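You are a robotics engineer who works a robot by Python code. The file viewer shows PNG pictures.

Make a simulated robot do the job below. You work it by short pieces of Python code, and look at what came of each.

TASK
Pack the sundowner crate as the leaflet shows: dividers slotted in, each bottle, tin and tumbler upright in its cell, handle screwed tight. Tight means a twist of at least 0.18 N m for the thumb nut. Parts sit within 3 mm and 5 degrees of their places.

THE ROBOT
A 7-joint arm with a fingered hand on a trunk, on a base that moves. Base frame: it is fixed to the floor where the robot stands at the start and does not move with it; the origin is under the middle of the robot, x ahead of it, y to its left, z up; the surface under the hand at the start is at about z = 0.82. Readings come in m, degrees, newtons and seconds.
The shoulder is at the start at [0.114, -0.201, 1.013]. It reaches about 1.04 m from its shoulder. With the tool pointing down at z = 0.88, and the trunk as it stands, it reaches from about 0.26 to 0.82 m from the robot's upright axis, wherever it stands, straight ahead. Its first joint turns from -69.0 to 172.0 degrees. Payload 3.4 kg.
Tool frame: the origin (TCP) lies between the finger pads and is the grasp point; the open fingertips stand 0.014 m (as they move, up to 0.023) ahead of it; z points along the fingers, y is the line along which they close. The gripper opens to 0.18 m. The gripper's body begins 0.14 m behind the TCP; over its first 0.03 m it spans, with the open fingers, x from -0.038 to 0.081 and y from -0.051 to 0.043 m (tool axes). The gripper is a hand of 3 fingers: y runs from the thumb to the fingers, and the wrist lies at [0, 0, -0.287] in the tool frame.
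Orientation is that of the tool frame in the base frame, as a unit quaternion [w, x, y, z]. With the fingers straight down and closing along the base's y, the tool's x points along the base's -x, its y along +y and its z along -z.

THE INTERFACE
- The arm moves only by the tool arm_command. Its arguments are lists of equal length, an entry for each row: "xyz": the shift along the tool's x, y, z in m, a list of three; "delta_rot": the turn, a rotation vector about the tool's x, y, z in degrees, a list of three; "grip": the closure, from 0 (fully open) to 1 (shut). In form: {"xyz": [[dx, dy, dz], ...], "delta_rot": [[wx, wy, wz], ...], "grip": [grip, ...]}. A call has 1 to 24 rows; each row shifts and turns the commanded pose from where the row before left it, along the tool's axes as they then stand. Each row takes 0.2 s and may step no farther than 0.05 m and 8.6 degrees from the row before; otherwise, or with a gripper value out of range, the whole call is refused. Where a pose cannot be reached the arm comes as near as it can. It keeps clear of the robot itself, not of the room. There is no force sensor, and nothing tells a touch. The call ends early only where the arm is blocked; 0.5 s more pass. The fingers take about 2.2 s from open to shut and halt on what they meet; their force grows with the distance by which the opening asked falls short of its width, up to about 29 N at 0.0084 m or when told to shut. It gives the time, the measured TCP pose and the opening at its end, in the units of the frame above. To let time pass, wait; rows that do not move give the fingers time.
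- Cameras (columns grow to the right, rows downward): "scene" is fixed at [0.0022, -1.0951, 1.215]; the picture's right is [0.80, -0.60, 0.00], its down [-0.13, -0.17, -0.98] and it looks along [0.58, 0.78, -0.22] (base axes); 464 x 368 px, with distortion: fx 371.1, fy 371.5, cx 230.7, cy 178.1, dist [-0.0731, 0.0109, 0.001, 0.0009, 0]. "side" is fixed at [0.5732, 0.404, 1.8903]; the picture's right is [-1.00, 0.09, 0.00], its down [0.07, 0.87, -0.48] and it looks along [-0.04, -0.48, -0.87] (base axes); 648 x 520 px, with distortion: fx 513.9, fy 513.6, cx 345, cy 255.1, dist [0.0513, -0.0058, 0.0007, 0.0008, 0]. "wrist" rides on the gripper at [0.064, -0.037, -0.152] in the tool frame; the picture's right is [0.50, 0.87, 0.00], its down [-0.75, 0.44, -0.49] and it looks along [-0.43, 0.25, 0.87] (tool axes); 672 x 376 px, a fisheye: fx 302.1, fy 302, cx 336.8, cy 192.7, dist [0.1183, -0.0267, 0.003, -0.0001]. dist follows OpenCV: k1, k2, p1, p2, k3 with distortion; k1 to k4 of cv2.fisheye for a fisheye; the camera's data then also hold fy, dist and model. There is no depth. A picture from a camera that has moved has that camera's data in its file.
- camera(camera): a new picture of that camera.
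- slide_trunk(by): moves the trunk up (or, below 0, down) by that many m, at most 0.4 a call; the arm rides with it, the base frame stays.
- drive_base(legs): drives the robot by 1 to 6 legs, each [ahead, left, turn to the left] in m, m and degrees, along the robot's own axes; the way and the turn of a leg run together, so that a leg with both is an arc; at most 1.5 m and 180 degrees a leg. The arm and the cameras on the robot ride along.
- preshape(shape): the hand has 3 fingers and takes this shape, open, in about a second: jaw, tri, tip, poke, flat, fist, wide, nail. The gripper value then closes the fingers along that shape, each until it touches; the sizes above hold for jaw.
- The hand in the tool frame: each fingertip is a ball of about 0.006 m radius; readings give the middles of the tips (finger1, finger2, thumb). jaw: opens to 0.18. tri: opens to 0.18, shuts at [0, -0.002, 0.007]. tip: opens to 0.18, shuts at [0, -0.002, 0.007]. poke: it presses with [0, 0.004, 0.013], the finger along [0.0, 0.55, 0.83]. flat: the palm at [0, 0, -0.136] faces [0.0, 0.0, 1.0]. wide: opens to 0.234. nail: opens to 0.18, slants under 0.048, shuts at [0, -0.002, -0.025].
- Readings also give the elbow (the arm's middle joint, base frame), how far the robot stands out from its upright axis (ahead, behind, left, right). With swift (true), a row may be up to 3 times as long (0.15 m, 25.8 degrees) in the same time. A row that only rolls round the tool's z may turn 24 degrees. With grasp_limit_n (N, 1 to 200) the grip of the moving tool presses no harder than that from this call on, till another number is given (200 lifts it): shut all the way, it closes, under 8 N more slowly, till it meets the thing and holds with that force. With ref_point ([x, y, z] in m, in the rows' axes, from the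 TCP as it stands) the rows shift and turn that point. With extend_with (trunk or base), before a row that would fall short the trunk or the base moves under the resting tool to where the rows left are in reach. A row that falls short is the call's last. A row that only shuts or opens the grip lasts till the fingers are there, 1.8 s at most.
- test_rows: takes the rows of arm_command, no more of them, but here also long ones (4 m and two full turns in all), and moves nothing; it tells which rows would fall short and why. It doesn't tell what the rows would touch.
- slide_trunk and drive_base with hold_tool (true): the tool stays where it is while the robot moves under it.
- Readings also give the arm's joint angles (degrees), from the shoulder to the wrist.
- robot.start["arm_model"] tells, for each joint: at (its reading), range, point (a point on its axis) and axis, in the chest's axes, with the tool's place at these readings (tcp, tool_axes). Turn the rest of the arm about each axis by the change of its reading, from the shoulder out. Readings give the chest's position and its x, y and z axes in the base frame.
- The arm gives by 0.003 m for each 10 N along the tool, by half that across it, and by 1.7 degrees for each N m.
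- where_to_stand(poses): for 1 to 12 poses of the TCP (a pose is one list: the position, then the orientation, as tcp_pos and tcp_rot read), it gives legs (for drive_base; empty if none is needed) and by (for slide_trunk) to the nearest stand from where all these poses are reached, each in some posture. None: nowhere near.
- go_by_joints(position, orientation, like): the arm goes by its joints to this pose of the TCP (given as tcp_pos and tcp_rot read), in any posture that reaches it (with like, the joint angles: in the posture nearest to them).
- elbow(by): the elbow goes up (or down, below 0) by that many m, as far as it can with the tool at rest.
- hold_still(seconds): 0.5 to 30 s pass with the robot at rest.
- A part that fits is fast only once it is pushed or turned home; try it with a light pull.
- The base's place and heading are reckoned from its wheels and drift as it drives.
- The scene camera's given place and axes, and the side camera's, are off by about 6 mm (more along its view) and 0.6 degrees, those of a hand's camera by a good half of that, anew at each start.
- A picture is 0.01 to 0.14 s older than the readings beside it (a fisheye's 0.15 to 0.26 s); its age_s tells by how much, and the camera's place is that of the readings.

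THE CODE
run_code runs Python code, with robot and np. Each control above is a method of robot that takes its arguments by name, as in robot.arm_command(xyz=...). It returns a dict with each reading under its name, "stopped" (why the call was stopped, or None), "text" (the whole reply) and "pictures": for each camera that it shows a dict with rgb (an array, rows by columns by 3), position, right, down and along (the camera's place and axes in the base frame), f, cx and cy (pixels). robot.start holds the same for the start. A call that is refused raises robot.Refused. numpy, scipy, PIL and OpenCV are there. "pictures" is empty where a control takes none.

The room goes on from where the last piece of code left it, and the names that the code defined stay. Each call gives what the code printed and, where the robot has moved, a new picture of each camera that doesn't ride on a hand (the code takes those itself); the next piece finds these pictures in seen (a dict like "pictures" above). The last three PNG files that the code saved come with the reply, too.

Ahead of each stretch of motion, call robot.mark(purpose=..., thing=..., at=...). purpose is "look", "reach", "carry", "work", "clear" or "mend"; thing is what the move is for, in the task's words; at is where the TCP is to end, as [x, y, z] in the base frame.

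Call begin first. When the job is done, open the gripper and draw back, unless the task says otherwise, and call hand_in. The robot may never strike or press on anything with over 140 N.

Request:
begin()

```text
The code runs in /workdir/runs/start0.
time: 0.0
tcp_pos: [0.3969, -0.198, 1.1296]
tcp_rot: [0.0, 0.0, 1.0, 0.002]
opening: 0.1801
shape: jaw
fingertips: [[0.0829, 0.048, 0.0065], [-0.0831, 0.048, 0.0072], [0.0, -0.0958, 0.0068]]
joint angles: [24.7, 147.0, 24.4, 102.6, -27.0, 97.5, 117.4]
elbow: [0.1062, -0.4015, 1.3458]
trunk travel left (down, up): [-0.125, 0.417]
robot x, y, heading: [-0.0011, -0.001, -0.0]
stands out: [0.49, 0.256, 0.239, 0.488]
chest position: [0.0985, -0.0049, 1.0186]
chest axes: [[0.9473, 0.0013, -0.3204], [0.0, 1.0, 0.0041], [0.3204, -0.0039, 0.9473]]
at 0 s; pictures: scene, side
```

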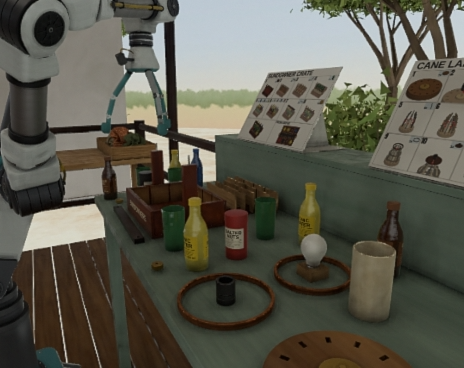

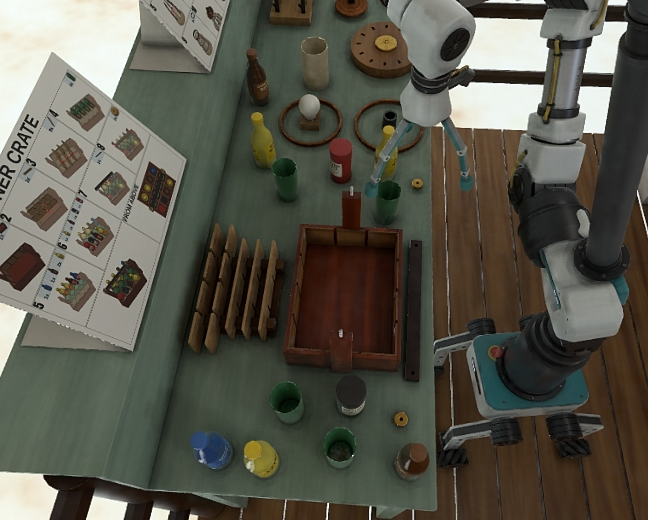

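```python
import numpy as np, cv2, json
from PIL import Image
print({k:(v if k not in('pictures',) else list(v.keys())) for k,v in robot.start.items()})
for n,p in robot.start['pictures'].items():
    print(n,{k:v for k,v in p.items() if k!='rgb'})
def save(img,name,s=1,crop=None):
    if crop is not None:
        x0,y0,x1,y1=crop; img=img[y0:y1,x0:x1]
    if s!=1: img=cv2.resize(img,None,fx=s,fy=s,interpolation=cv2.INTER_CUBIC)
    Image.fromarray(img).save(name)
r=robot.camera(camera='wrist')
print(r['text'])
w=r['pictures']['wrist']
print({k:v for k,v in w.items() if k!='rgb'})
save(w['rgb'],'w.png',2)
save(robot.start['pictures']['side']['rgb'],'side.png',2.5)
save(robot.start['pictures']['scene']['rgb'],'scene.png',3)
```

```text
{'stopped': None, 'text': 'time: 0.0\ntcp_pos: [0.3969, -0.198, 1.1296]\ntcp_rot: [0.0, 0.0, 1.0, 0.002]\nopening: 0.1801\nshape: jaw\nfingertips: [[0.0829, 0.048, 0.0065], [-0.0831, 0.048, 0.0072], [0.0, -0.0958, 0.0068]]\njoint angles: [24.7, 147.0, 24.4, 102.6, -27.0, 97.5, 117.4]\nelbow: [0.1062, -0.4015, 1.3458]\ntrunk travel left (down, up): [-0.125, 0.417]\nrobot x, y, heading: [-0.0011, -0.001, -0.0]\nstands out: [0.49, 0.256, 0.239, 0.488]\nchest position: [0.0985, -0.0049, 1.0186]\nchest axes: [[0.9473, 0.0013, -0.3204], [0.0, 1.0, 0.0041], [0.3204, -0.0039, 0.9473]]', 'time': 0.0, 'tcp_pos': [0.3969, -0.198, 1.1296], 'tcp_rot': [0.0, 0.0, 1.0, 0.002], 'opening': 0.1801, 'shape': 'jaw', 'fingertips': [[0.0829, 0.048, 0.0065], [-0.0831, 0.048, 0.0072], [0.0, -0.0958, 0.0068]], 'joint angles': [24.7, 147.0, 24.4, 102.6, -27.0, 97.5, 117.4], 'elbow': [0.1062, -0.4015, 1.3458], 'trunk travel left (down, up)': [-0.125, 0.417], 'robot x, y, heading': [-0.0011, -0.001, -0.0], 'stands out': [0.49, 0.256, 0.239, 0.488], 'chest position':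 [0.0985, -0.0049, 1.0186], 'chest axes': [[0.9473, 0.0013, -0.3204], [0.0, 1.0, 0.0041], [0.3204, -0.0039, 0.9473]], 'pictures': ['scene', 'wrist', 'side'], 'arm_model': {'at': [24.7, 147.04, 24.36, 102.58, -27.02, 97.51, 117.41], 'range': [[-66.0, 170.0], [-23.0, 147.0], [-147.0, 147.0], [2.0, 144.0], [-164.0, 164.0], [-115.0, 115.0], [-172.0, 172.0]], 'point': [[0.0163, -0.1219, 0.0003], [0.0162, -0.1968, 0.0006], [-0.0246, -0.2592, 0.0887], [-0.0964, -0.3937, 0.313], [-0.0124, -0.3563, 0.3871], [0.1501, -0.1871, 0.4749], [0.1678, -0.1874, 0.4228]], 'axis': [[-0.0013, -1.0, 0.0039], [-0.9071, -0.0004, -0.4208], [-0.3538, -0.5407, 0.7632], [-0.5818, 0.7661, 0.2731], [0.7918, 0.4568, 0.4054], [-0.4339, 0.8879, -0.1531], [0.3226, -0.0055, -0.9465]], 'slides': [False, False, False, False, False, False, False], 'tcp': [0.2427, -0.1886, 0.203], 'tool_axes': [[-0.9465, 0.0003, -0.3226], [0.0021, 1.0, -0.0051], [0.3226, -0.0055, -0.9465]]}}
scene {'position': array([ 0.0022, -1.0951,  1.215 ]), 'right': array([ 0.8025, -0.5967,  0.    ]), 'down': array([-0.1286, -0.173 , -0.9765]), 'along': array([ 0.5827,  0.7836, -0.2156]), 'f': 371.1, 'cx': 230.7, 'cy': 178.1, 'fy': 371.5, 'dist': array([-0.0731,  0.0109,  0.001 ,  0.0009,  0.    ]), 'model': 'radial', 'age_s': 0.094}
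wrist {'position': array([ 0.3333, -0.236 ,  1.2808]), 'right': array([-0.4978,  0.8673,  0.0032]), 'down': array([0.7555, 0.4318, 0.4928]), 'along': array([ 0.426 ,  0.2478, -0.8701]), 'f': 302.1, 'cx': 336.8, 'cy': 192.7, 'fy': 302.0, 'dist': array([ 1.183e-01, -2.670e-02,  3.000e-03, -1.000e-04]), 'model': 'fisheye', 'age_s': 0.187}
side {'position': array([0.5732, 0.404 , 1.8903]), 'right': array([-0.9963,  0.0856,  0.    ]), 'down': array([ 0.0749,  0.8713, -0.485 ]), 'along': array([-0.0415, -0.4832, -0.8745]), 'f': 513.9, 'cx': 345.0, 'cy': 255.1, 'fy': 513.6, 'dist': array([ 0.0513, -0.0058,  0.0007,  0.0008,  0.    ]), 'model': 'radial', 'age_s': 0.1}
taken
{'position': array([ 0.3333, -0.236 ,  1.2808]), 'right': array([-0.4978,  0.8673,  0.0032]), 'down': array([0.7555, 0.4318, 0.4928]), 'along': array([ 0.426 ,  0.2478, -0.8701]), 'f': 302.1, 'cx': 336.8, 'cy': 192.7, 'fy': 302.0, 'dist': array([ 1.183e-01, -2.670e-02,  3.000e-03, -1.000e-04]), 'model': 'fisheye', 'age_s': 0.187}
at 0 s; pictures: w.png, side.png, scene.png
```

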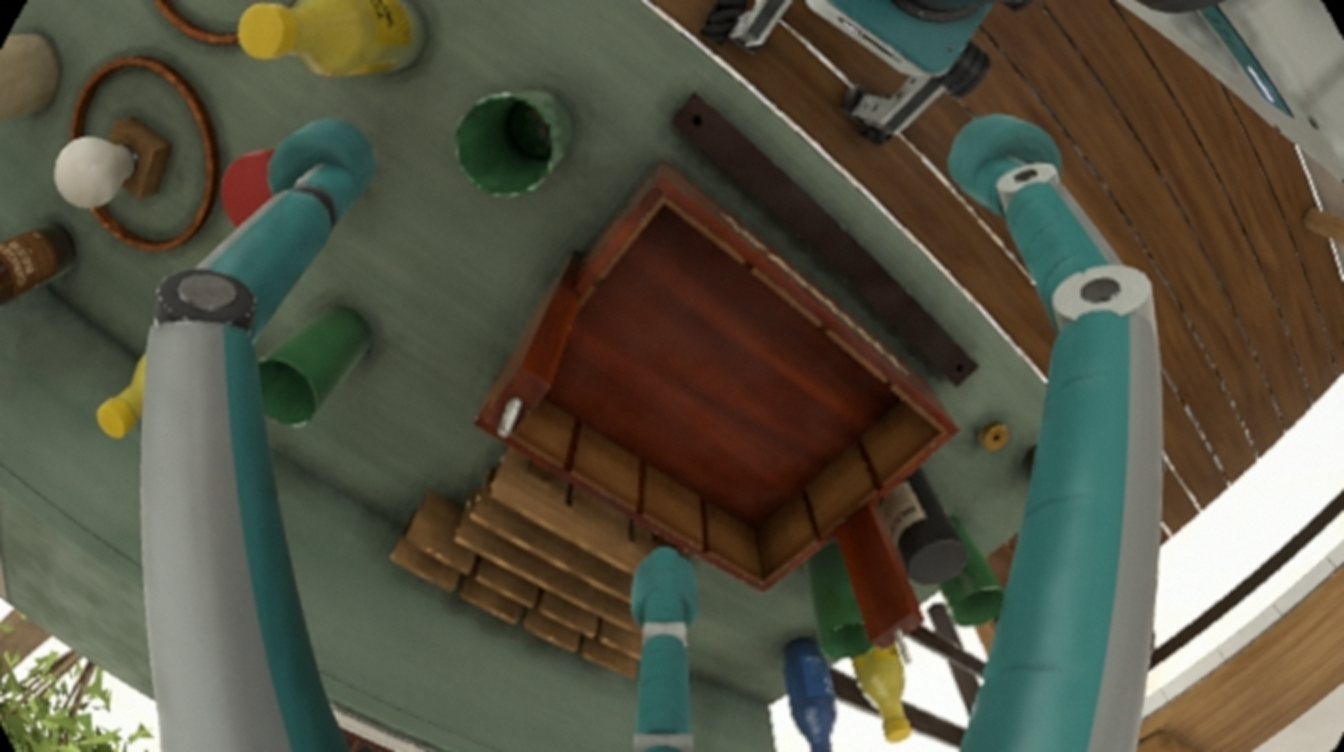

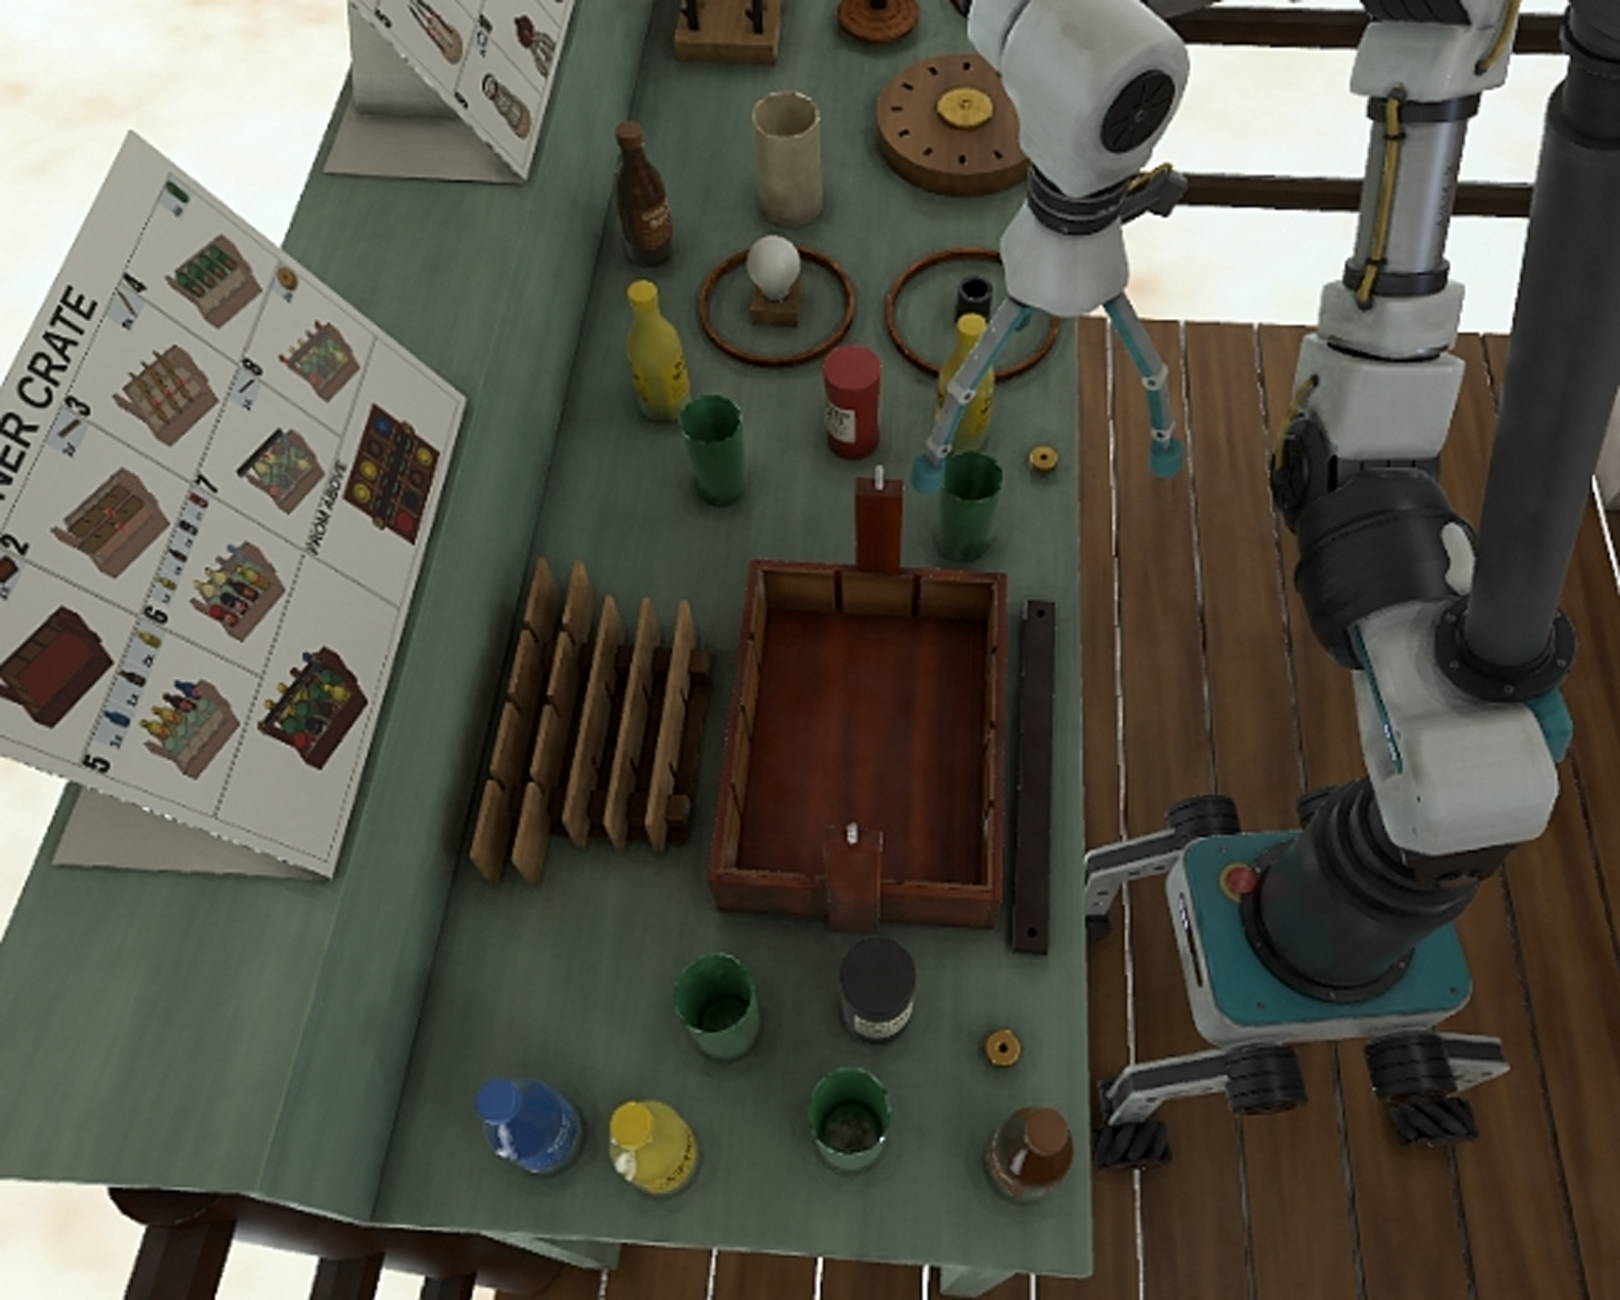

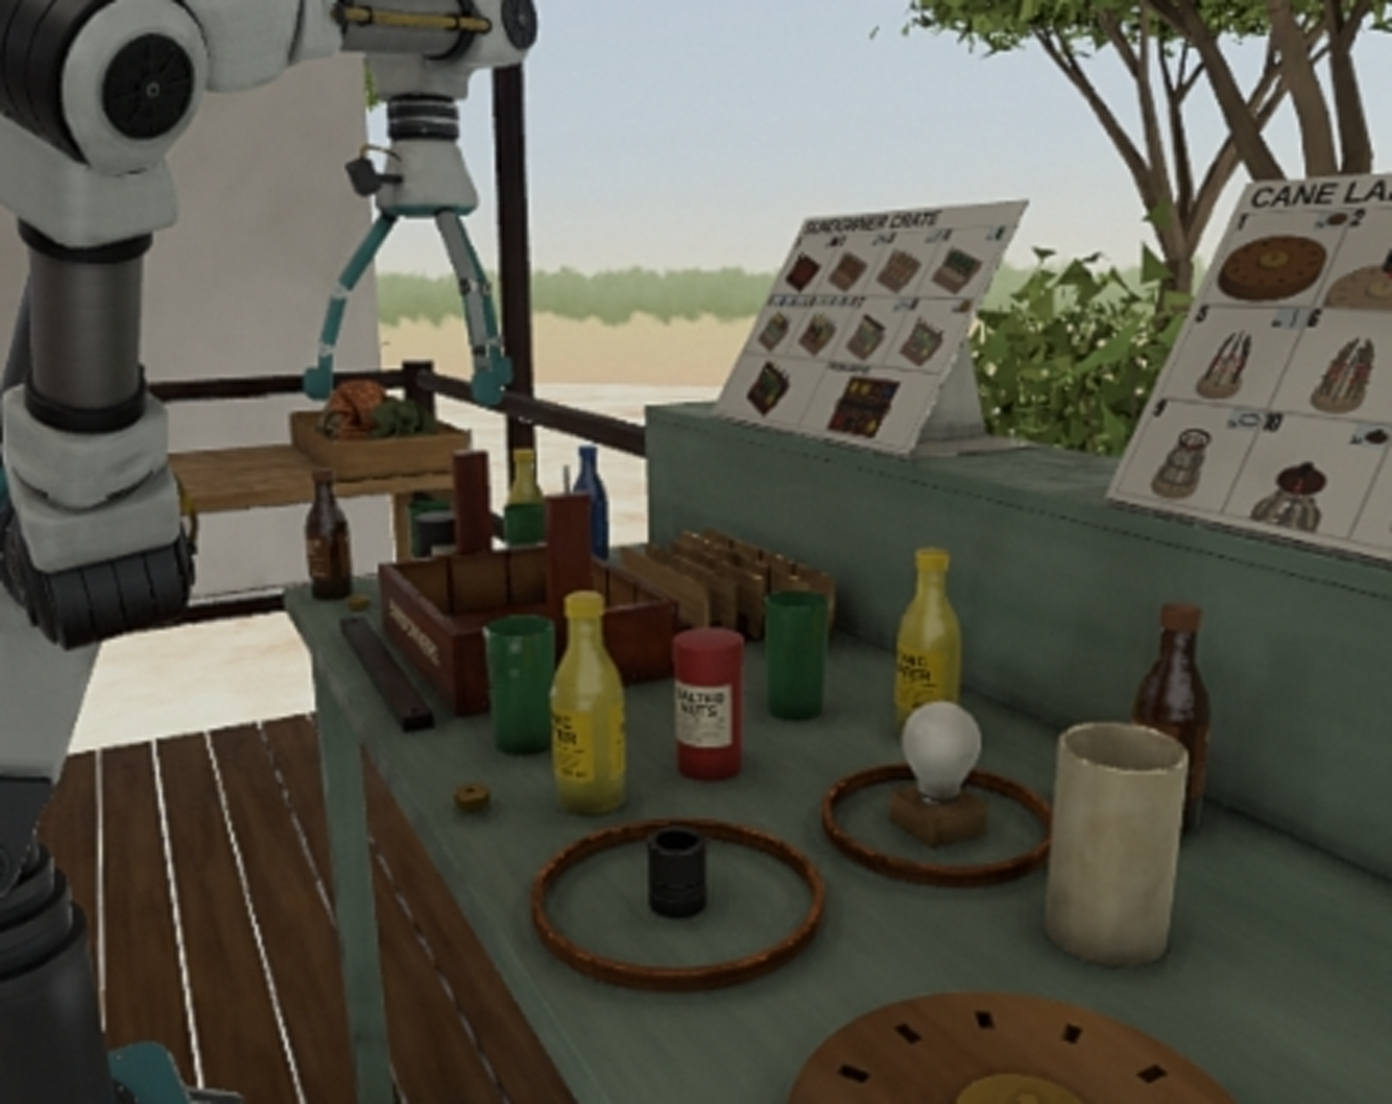

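```python
from scipy.spatial.transform import Rotation as Rot
def Kof(p): return np.array([[p['f'],0,p['cx']],[0,p.get('fy',p['f']),p['cy']],[0,0,1.]])
def Rof(p):
    R=np.array([p['right'],p['down'],p['along']],float)
    u,s,vt=np.linalg.svd(R); return u@vt
def proj(p,X):
    X=np.atleast_2d(np.array(X,float)); c=(X-p['position'])@Rof(p).T
    if p['model']=='fisheye':
        r=np.hypot(c[:,0],c[:,1])+1e-12; th=np.arctan2(r,c[:,2]); k=p['dist']
        td=th*(1+k[0]*th**2+k[1]*th**4+k[2]*th**6+k[3]*th**8)
        return np.c_[p['f']*td*c[:,0]/r+p['cx'],p['fy']*td*c[:,1]/r+p['cy']]
    x=c[:,0]/c[:,2];y=c[:,1]/c[:,2];k1,k2,p1,p2,k3=p['dist'];r2=x*x+y*y
    d=1+k1*r2+k2*r2**2+k3*r2**3
    xd=x*d+2*p1*x*y+p2*(r2+2*x*x); yd=y*d+p1*(r2+2*y*y)+2*p2*x*y
    return np.c_[p['f']*xd+p['cx'],p['fy']*yd+p['cy']]
def ray(p,uv):
    uv=np.atleast_2d(np.array(uv,float))
    if p['model']=='fisheye':
        x=(uv[:,0]-p['cx'])/p['f'];y=(uv[:,1]-p['cy'])/p['fy'];td=np.hypot(x,y)+1e-12;k=p['dist'];th=td.copy()
        for _ in range(20):
            f=th*(1+k[0]*th**2+k[1]*th**4+k[2]*th**6+k[3]*th**8)-td
            th-=f/(1+3*k[0]*th**2+5*k[1]*th**4+7*k[2]*th**6+9*k[3]*th**8)
        c=np.c_[np.sin(th)*x/td,np.sin(th)*y/td,np.cos(th)]
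    else:
        n=cv2.undistortPoints(uv.reshape(-1,1,2),Kof(p),np.array(p['dist'],float)).reshape(-1,2)
        c=np.c_[n,np.ones(len(n))]; c/=np.linalg.norm(c,axis=1)[:,None]
    return c@Rof(p)
def onz(p,uv,z):
    d=ray(p,uv); t=(z-p['position'][2])/d[:,2]
    return np.squeeze(p['position']+d*t[:,None])
def tri(*obs):
    A=np.zeros((3,3));b=np.zeros(3);L=[]
    for p,uv in obs:
        d=ray(p,uv)[0];M=np.eye(3)-np.outer(d,d);A+=M;b+=M@p['position'];L.append((M,p['position']))
    X=np.linalg.solve(A,b)
    return X,[round(float(np.linalg.norm(M@(X-o))),4) for M,o in L]
def avg(cam,n=8):
    ps=[robot.camera(camera=cam)['pictures'][cam] for _ in range(n)]
    p=dict(ps[-1]); p['rgb']=np.mean([q['rgb'].astype(float) for q in ps],0).round().astype(np.uint8); return p
def rect(p,o,ex,ey,W,H,res):
    # picture of the plane o+ex*u+ey*v
    u,v=np.meshgrid(np.arange(int(W/res))*res,np.arange(int(H/res))*res)
    X=np.array(o)+u[...,None]*np.array(ex)+v[...,None]*np.array(ey)
    uv=proj(p,X.reshape(-1,3)).reshape(u.shape+(2,)).astype(np.float32)
    return cv2.remap(p['rgb'],uv[...,0],uv[...,1],cv2.INTER_CUBIC)
S0=avg('side');C0=avg('scene');W0=avg('wrist')
np.set_printoptions(precision=4,suppress=True,linewidth=160)
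# leaflet corners
a=tri((S0,[130/2.5,130/2.5]),(C0,[1028/3,200/3]));b=tri((S0,[466/2.5,398/2.5]),(C0,[912/3,457/3]));c=tri((S0,[332/2.5,878/2.5]),(C0,[714/3,411/3]))
print(a,b,c)
TR,BR,BL=a[0],b[0],c[0]
ex=(BR-BL);Wd=np.linalg.norm(ex);ex/=Wd; ey=(BR-TR);Hd=np.linalg.norm(ey);ey/=Hd
print(Wd,Hd,ex,ey)
im=rect(S0,TR-ex*Wd,ex,ey,Wd,Hd,0.00025)
save(im,'leaf.png')
print(robot.camera(camera='side')['text'])
```

```text
(array([ 0.9924, -0.345 ,  1.3042]), [0.0048, 0.0048]) (array([ 0.8477, -0.3259,  1.0445]), [0.0058, 0.0058]) (array([0.9106, 0.0884, 1.0513]), [0.0075, 0.0075])
0.41916328269603736 0.2979471824740819 [-0.15   -0.9886 -0.0163] [-0.4855  0.0639 -0.8719]
taken
at 0 s; pictures: leaf.png
```

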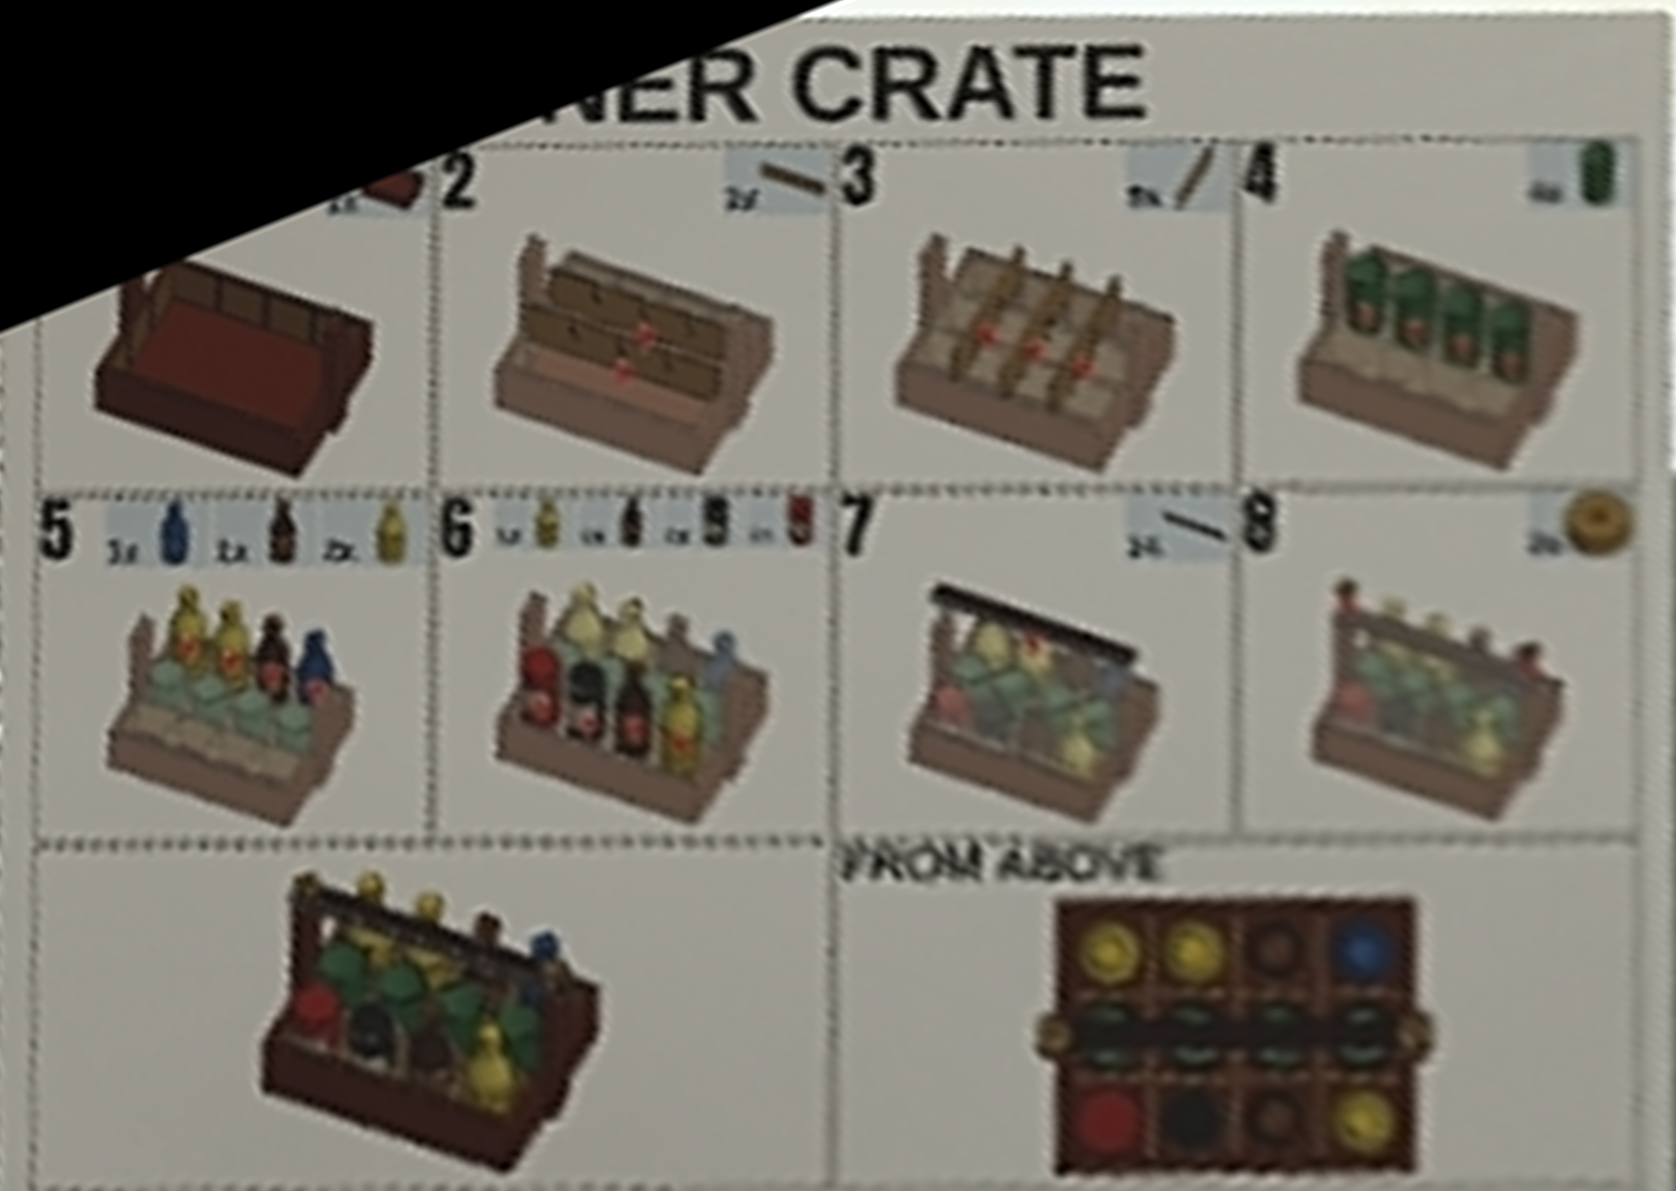

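```python
import time
def gam(img,g=0.65): return (255*(img/255.)**g).astype(np.uint8)
def zoom(p,crop,s,name,g=0.65,pts=None,step=10,lines=None):
    x0,y0,x1,y1=[int(v) for v in crop]; img=p['rgb']
    M=np.array([[s,0,-x0*s+ (s-1)/2],[0,s,-y0*s+(s-1)/2]],float)
    im=cv2.warpAffine(gam(img,g),M,(int((x1-x0)*s),int((y1-y0)*s)),flags=cv2.INTER_CUBIC)
    T=lambda u,v:((u-x0+0.5)*s-0.5,(v-y0+0.5)*s-0.5)
    if step:
        for u in range(-(-x0//step)*step,x1,step):
            a=int(round(T(u,0)[0])); cv2.line(im,(a,0),(a,8),(255,255,0),1); cv2.putText(im,str(u),(a-12,20),0,0.4,(255,255,0),1)
            for v in range(-(-y0//step)*step,y1,step):
                cv2.circle(im,(a,int(round(T(u,v)[1]))),1,(0,255,255),-1)
        for v in range(-(-y0//step)*step,y1,step):
            a=int(round(T(0,v)[1])); cv2.line(im,(0,a),(8,a),(255,255,0),1); cv2.putText(im,str(v),(10,a+4),0,0.4,(255,255,0),1)
    if lines is not None:
        for L in lines:
            L=np.array(L,float); X=np.concatenate([np.linspace(L[i],L[i+1],12) for i in range(len(L)-1)])
            uv=proj(p,X); q=np.array([T(*a) for a in uv])
            cv2.polylines(im,[(q*16).astype(np.int32)],False,(0,255,255),1,cv2.LINE_AA,4)
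    if pts is not None:
        for u,v in pts:
            a=T(u,v); cv2.drawMarker(im,(int(round(a[0])),int(round(a[1]))),(255,0,255),cv2.MARKER_CROSS,10,1)
    Image.fromarray(im).save(name); return im
zoom(S0,(180,175,430,395),6,'a.png')
zoom(W0,(185,35,505,345),4.5,'b.png')
zoom(C0,(90,135,300,285),7,'c.png');
```

```text
at 0 s; pictures: a.png, b.png, c.png
```

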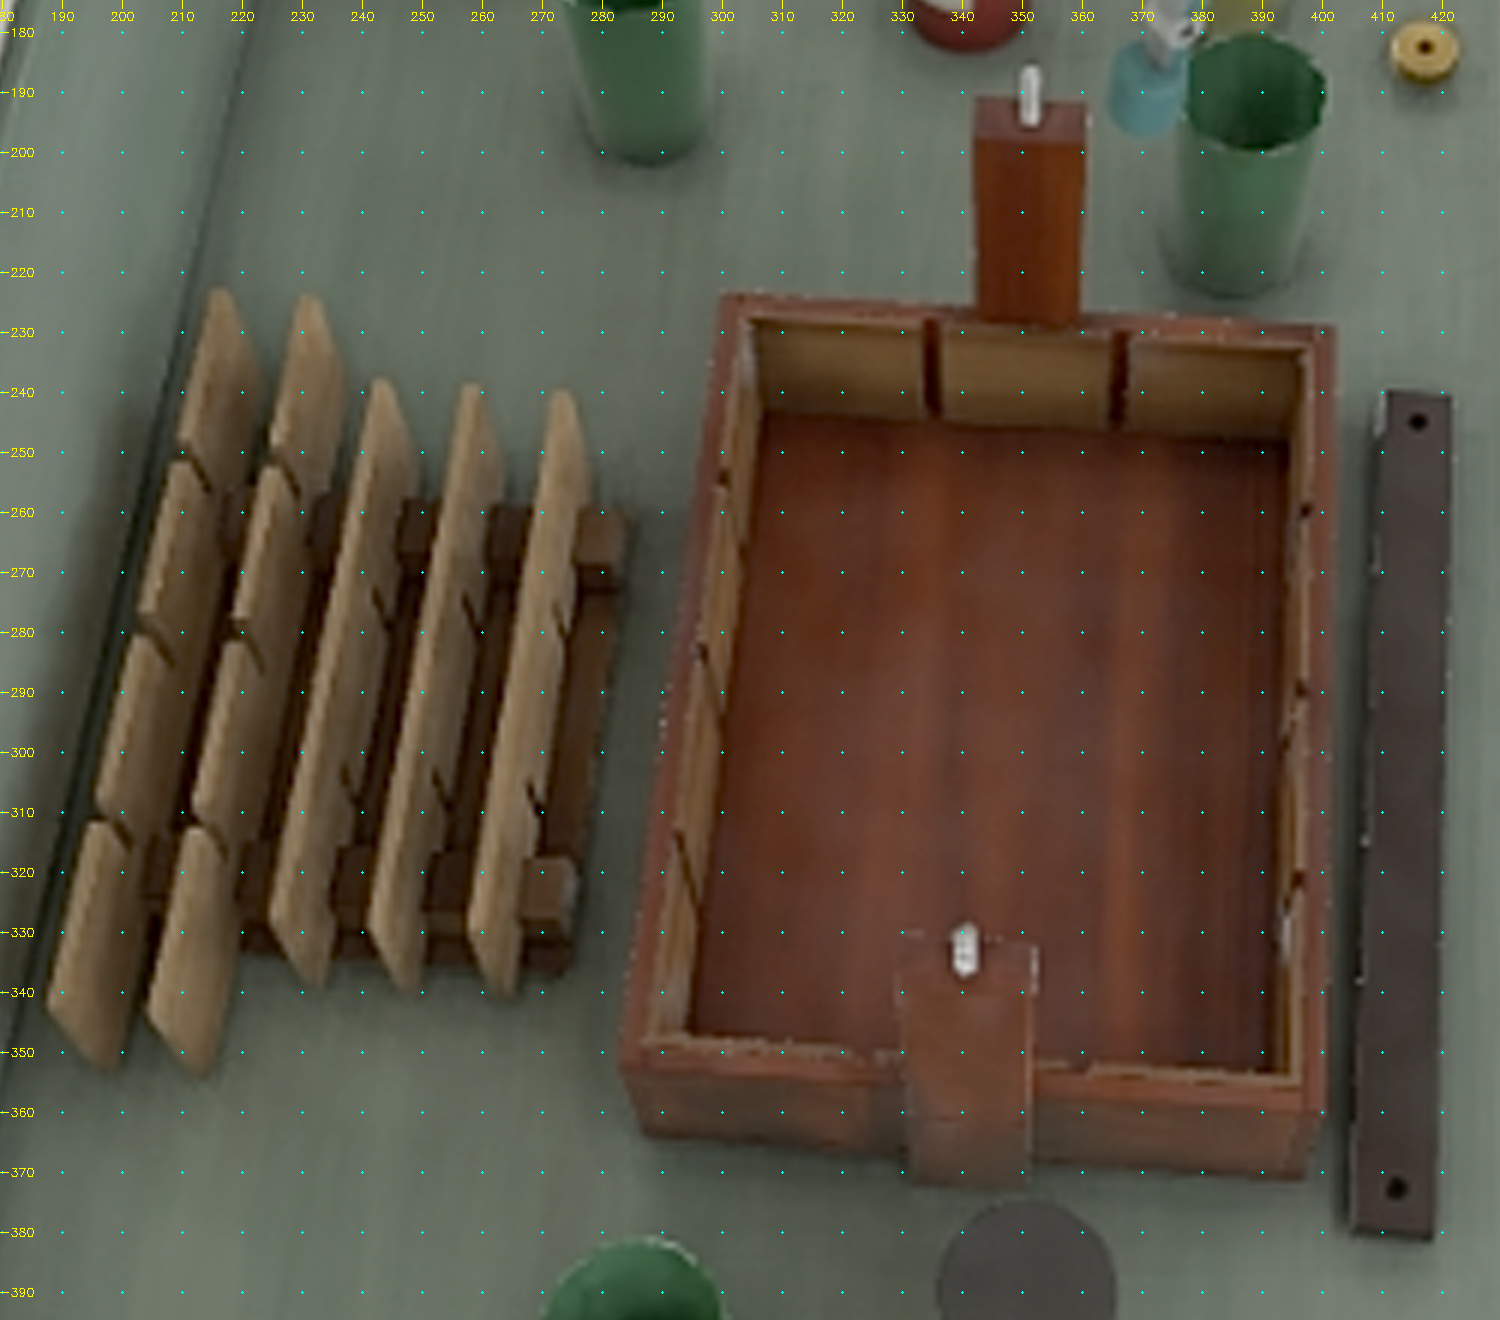

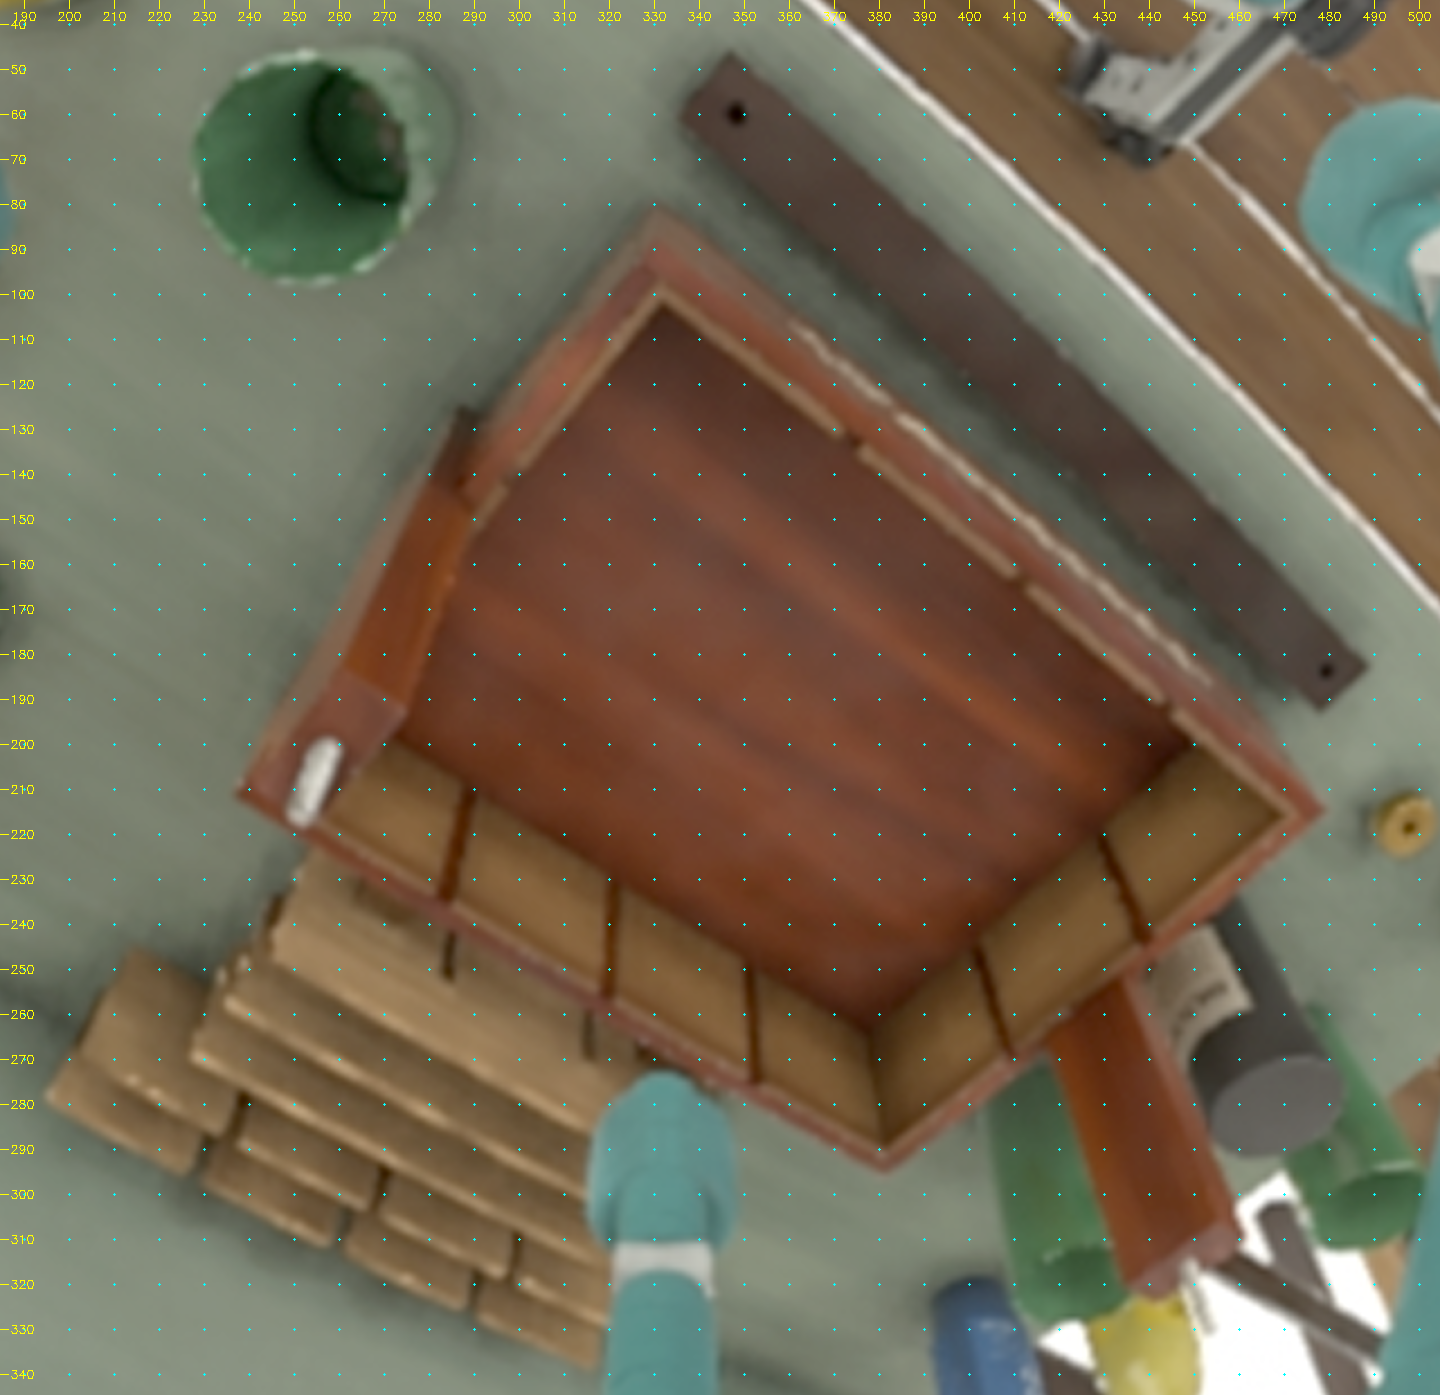

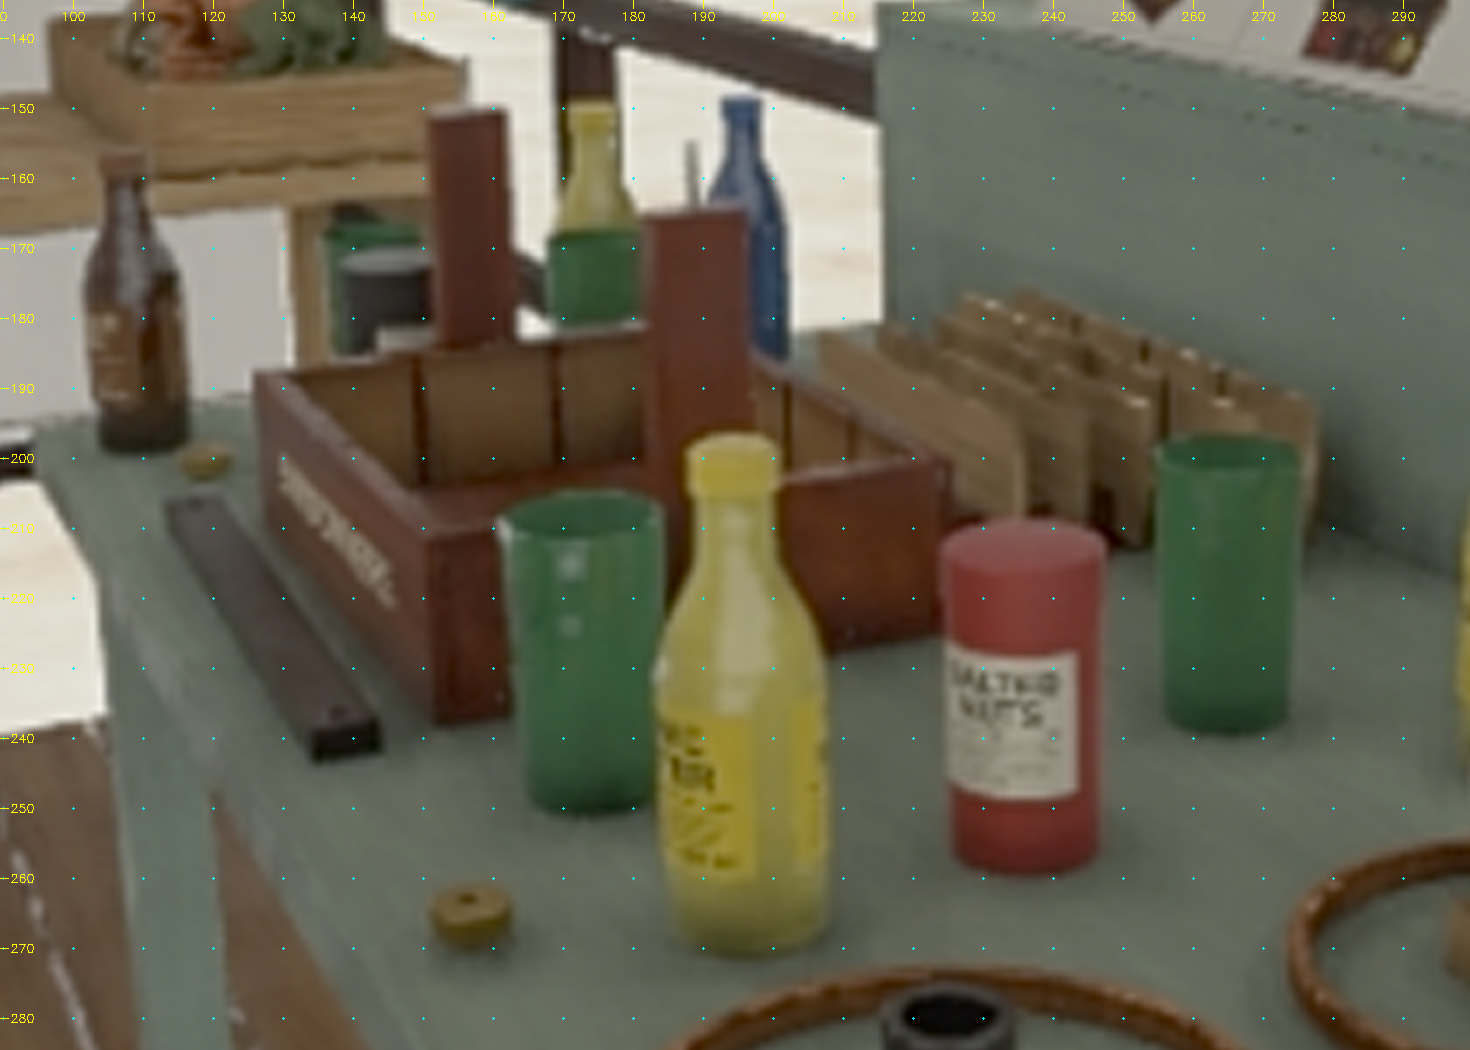

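```python
def zp(crop,s): return lambda X,Y:(crop[0]+(X+0.5)/s-0.5,crop[1]+(Y+0.5)/s-0.5)
zs=zp((180,175),6);zw=zp((185,35),4.5);zc=zp((90,135),7)
PICS={'S':S0,'C':C0,'W0':W0}
OBS=[('S','cRB',zs(722,294)),('S','cRF',zs(1336,327)),('S','cLB',zs(620,1068)),('S','cLF',zs(1328,1113)),('S','bLB',zs(643,1135)),('S','bLF',zs(1305,1180)),
('S','hR',zs(1418,422)),('S','hL',zs(1397,1188)),('S','sR',zs(1031,72)),('S','sL',zs(965,932)),('S','nR',zs(1425,47)),('S','nL',(1002/2.5-.3,1047/2.5-.3)),
('W0','cRF',zw(655,243)),('W0','cRB',zw(235,795)),('W0','cLB',zw(885,1172)),('W0','cLF',zw(1325,810)),('W0','bRF',zw(657,205)),('W0','hR',zw(736,113)),('W0','hL',zw(1326,671)),('W0','sR',zw(301,815)),('W0','sL',zw(1208,1330)),('W0','nL',zw(1410,827)),
('C','cLF',zc(254,372)),('C','cRF',zc(428,541)),('C','cRB',zc(950,457)),('C','bRF',zc(436,726)),('C','hR',zc(339,712)),('C','hL',zc(193,503)),('C','sR',zc(691,143)),('C','nR',zc(468,900))]
for n in sorted(set(o[1] for o in OBS)):
    ob=[(PICS[c],uv) for c,m,uv in OBS if m==n]
    if len(ob)>1: print(n,*tri(*ob))
zoom(C0,(90,20,190,145),9,'a.png')
zoom(S0,(350,50,490,210),7,'b.png');
```

```text
bRF [ 0.394  -0.2095  0.8393] [0.0002, 0.0002]
cLB [0.6724 0.0616 0.8913] [0.004, 0.004]
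cLF [0.4409 0.0973 0.905 ] [0.0074, 0.009, 0.0076]
cRB [ 0.6203 -0.2368  0.9097] [0.0078, 0.0081, 0.0058]
cRF [ 0.3945 -0.2027  0.908 ] [0.0075, 0.0064, 0.0049]
hL [0.4107 0.1063 0.8417] [0.0067, 0.0097, 0.0074]
hR [ 0.3571 -0.1957  0.8444] [0.008, 0.0072, 0.0049]
nL [0.4469 0.1974 0.8257] [0.003, 0.003]
nR [ 0.3278 -0.3683  0.8449] [0.0033, 0.0033]
sL [0.5567 0.0811 1.0412] [0.0035, 0.0035]
sR [ 0.5065 -0.2219  1.0535] [0.0062, 0.0056, 0.0048]
at 0 s; pictures: a.png, b.png
```

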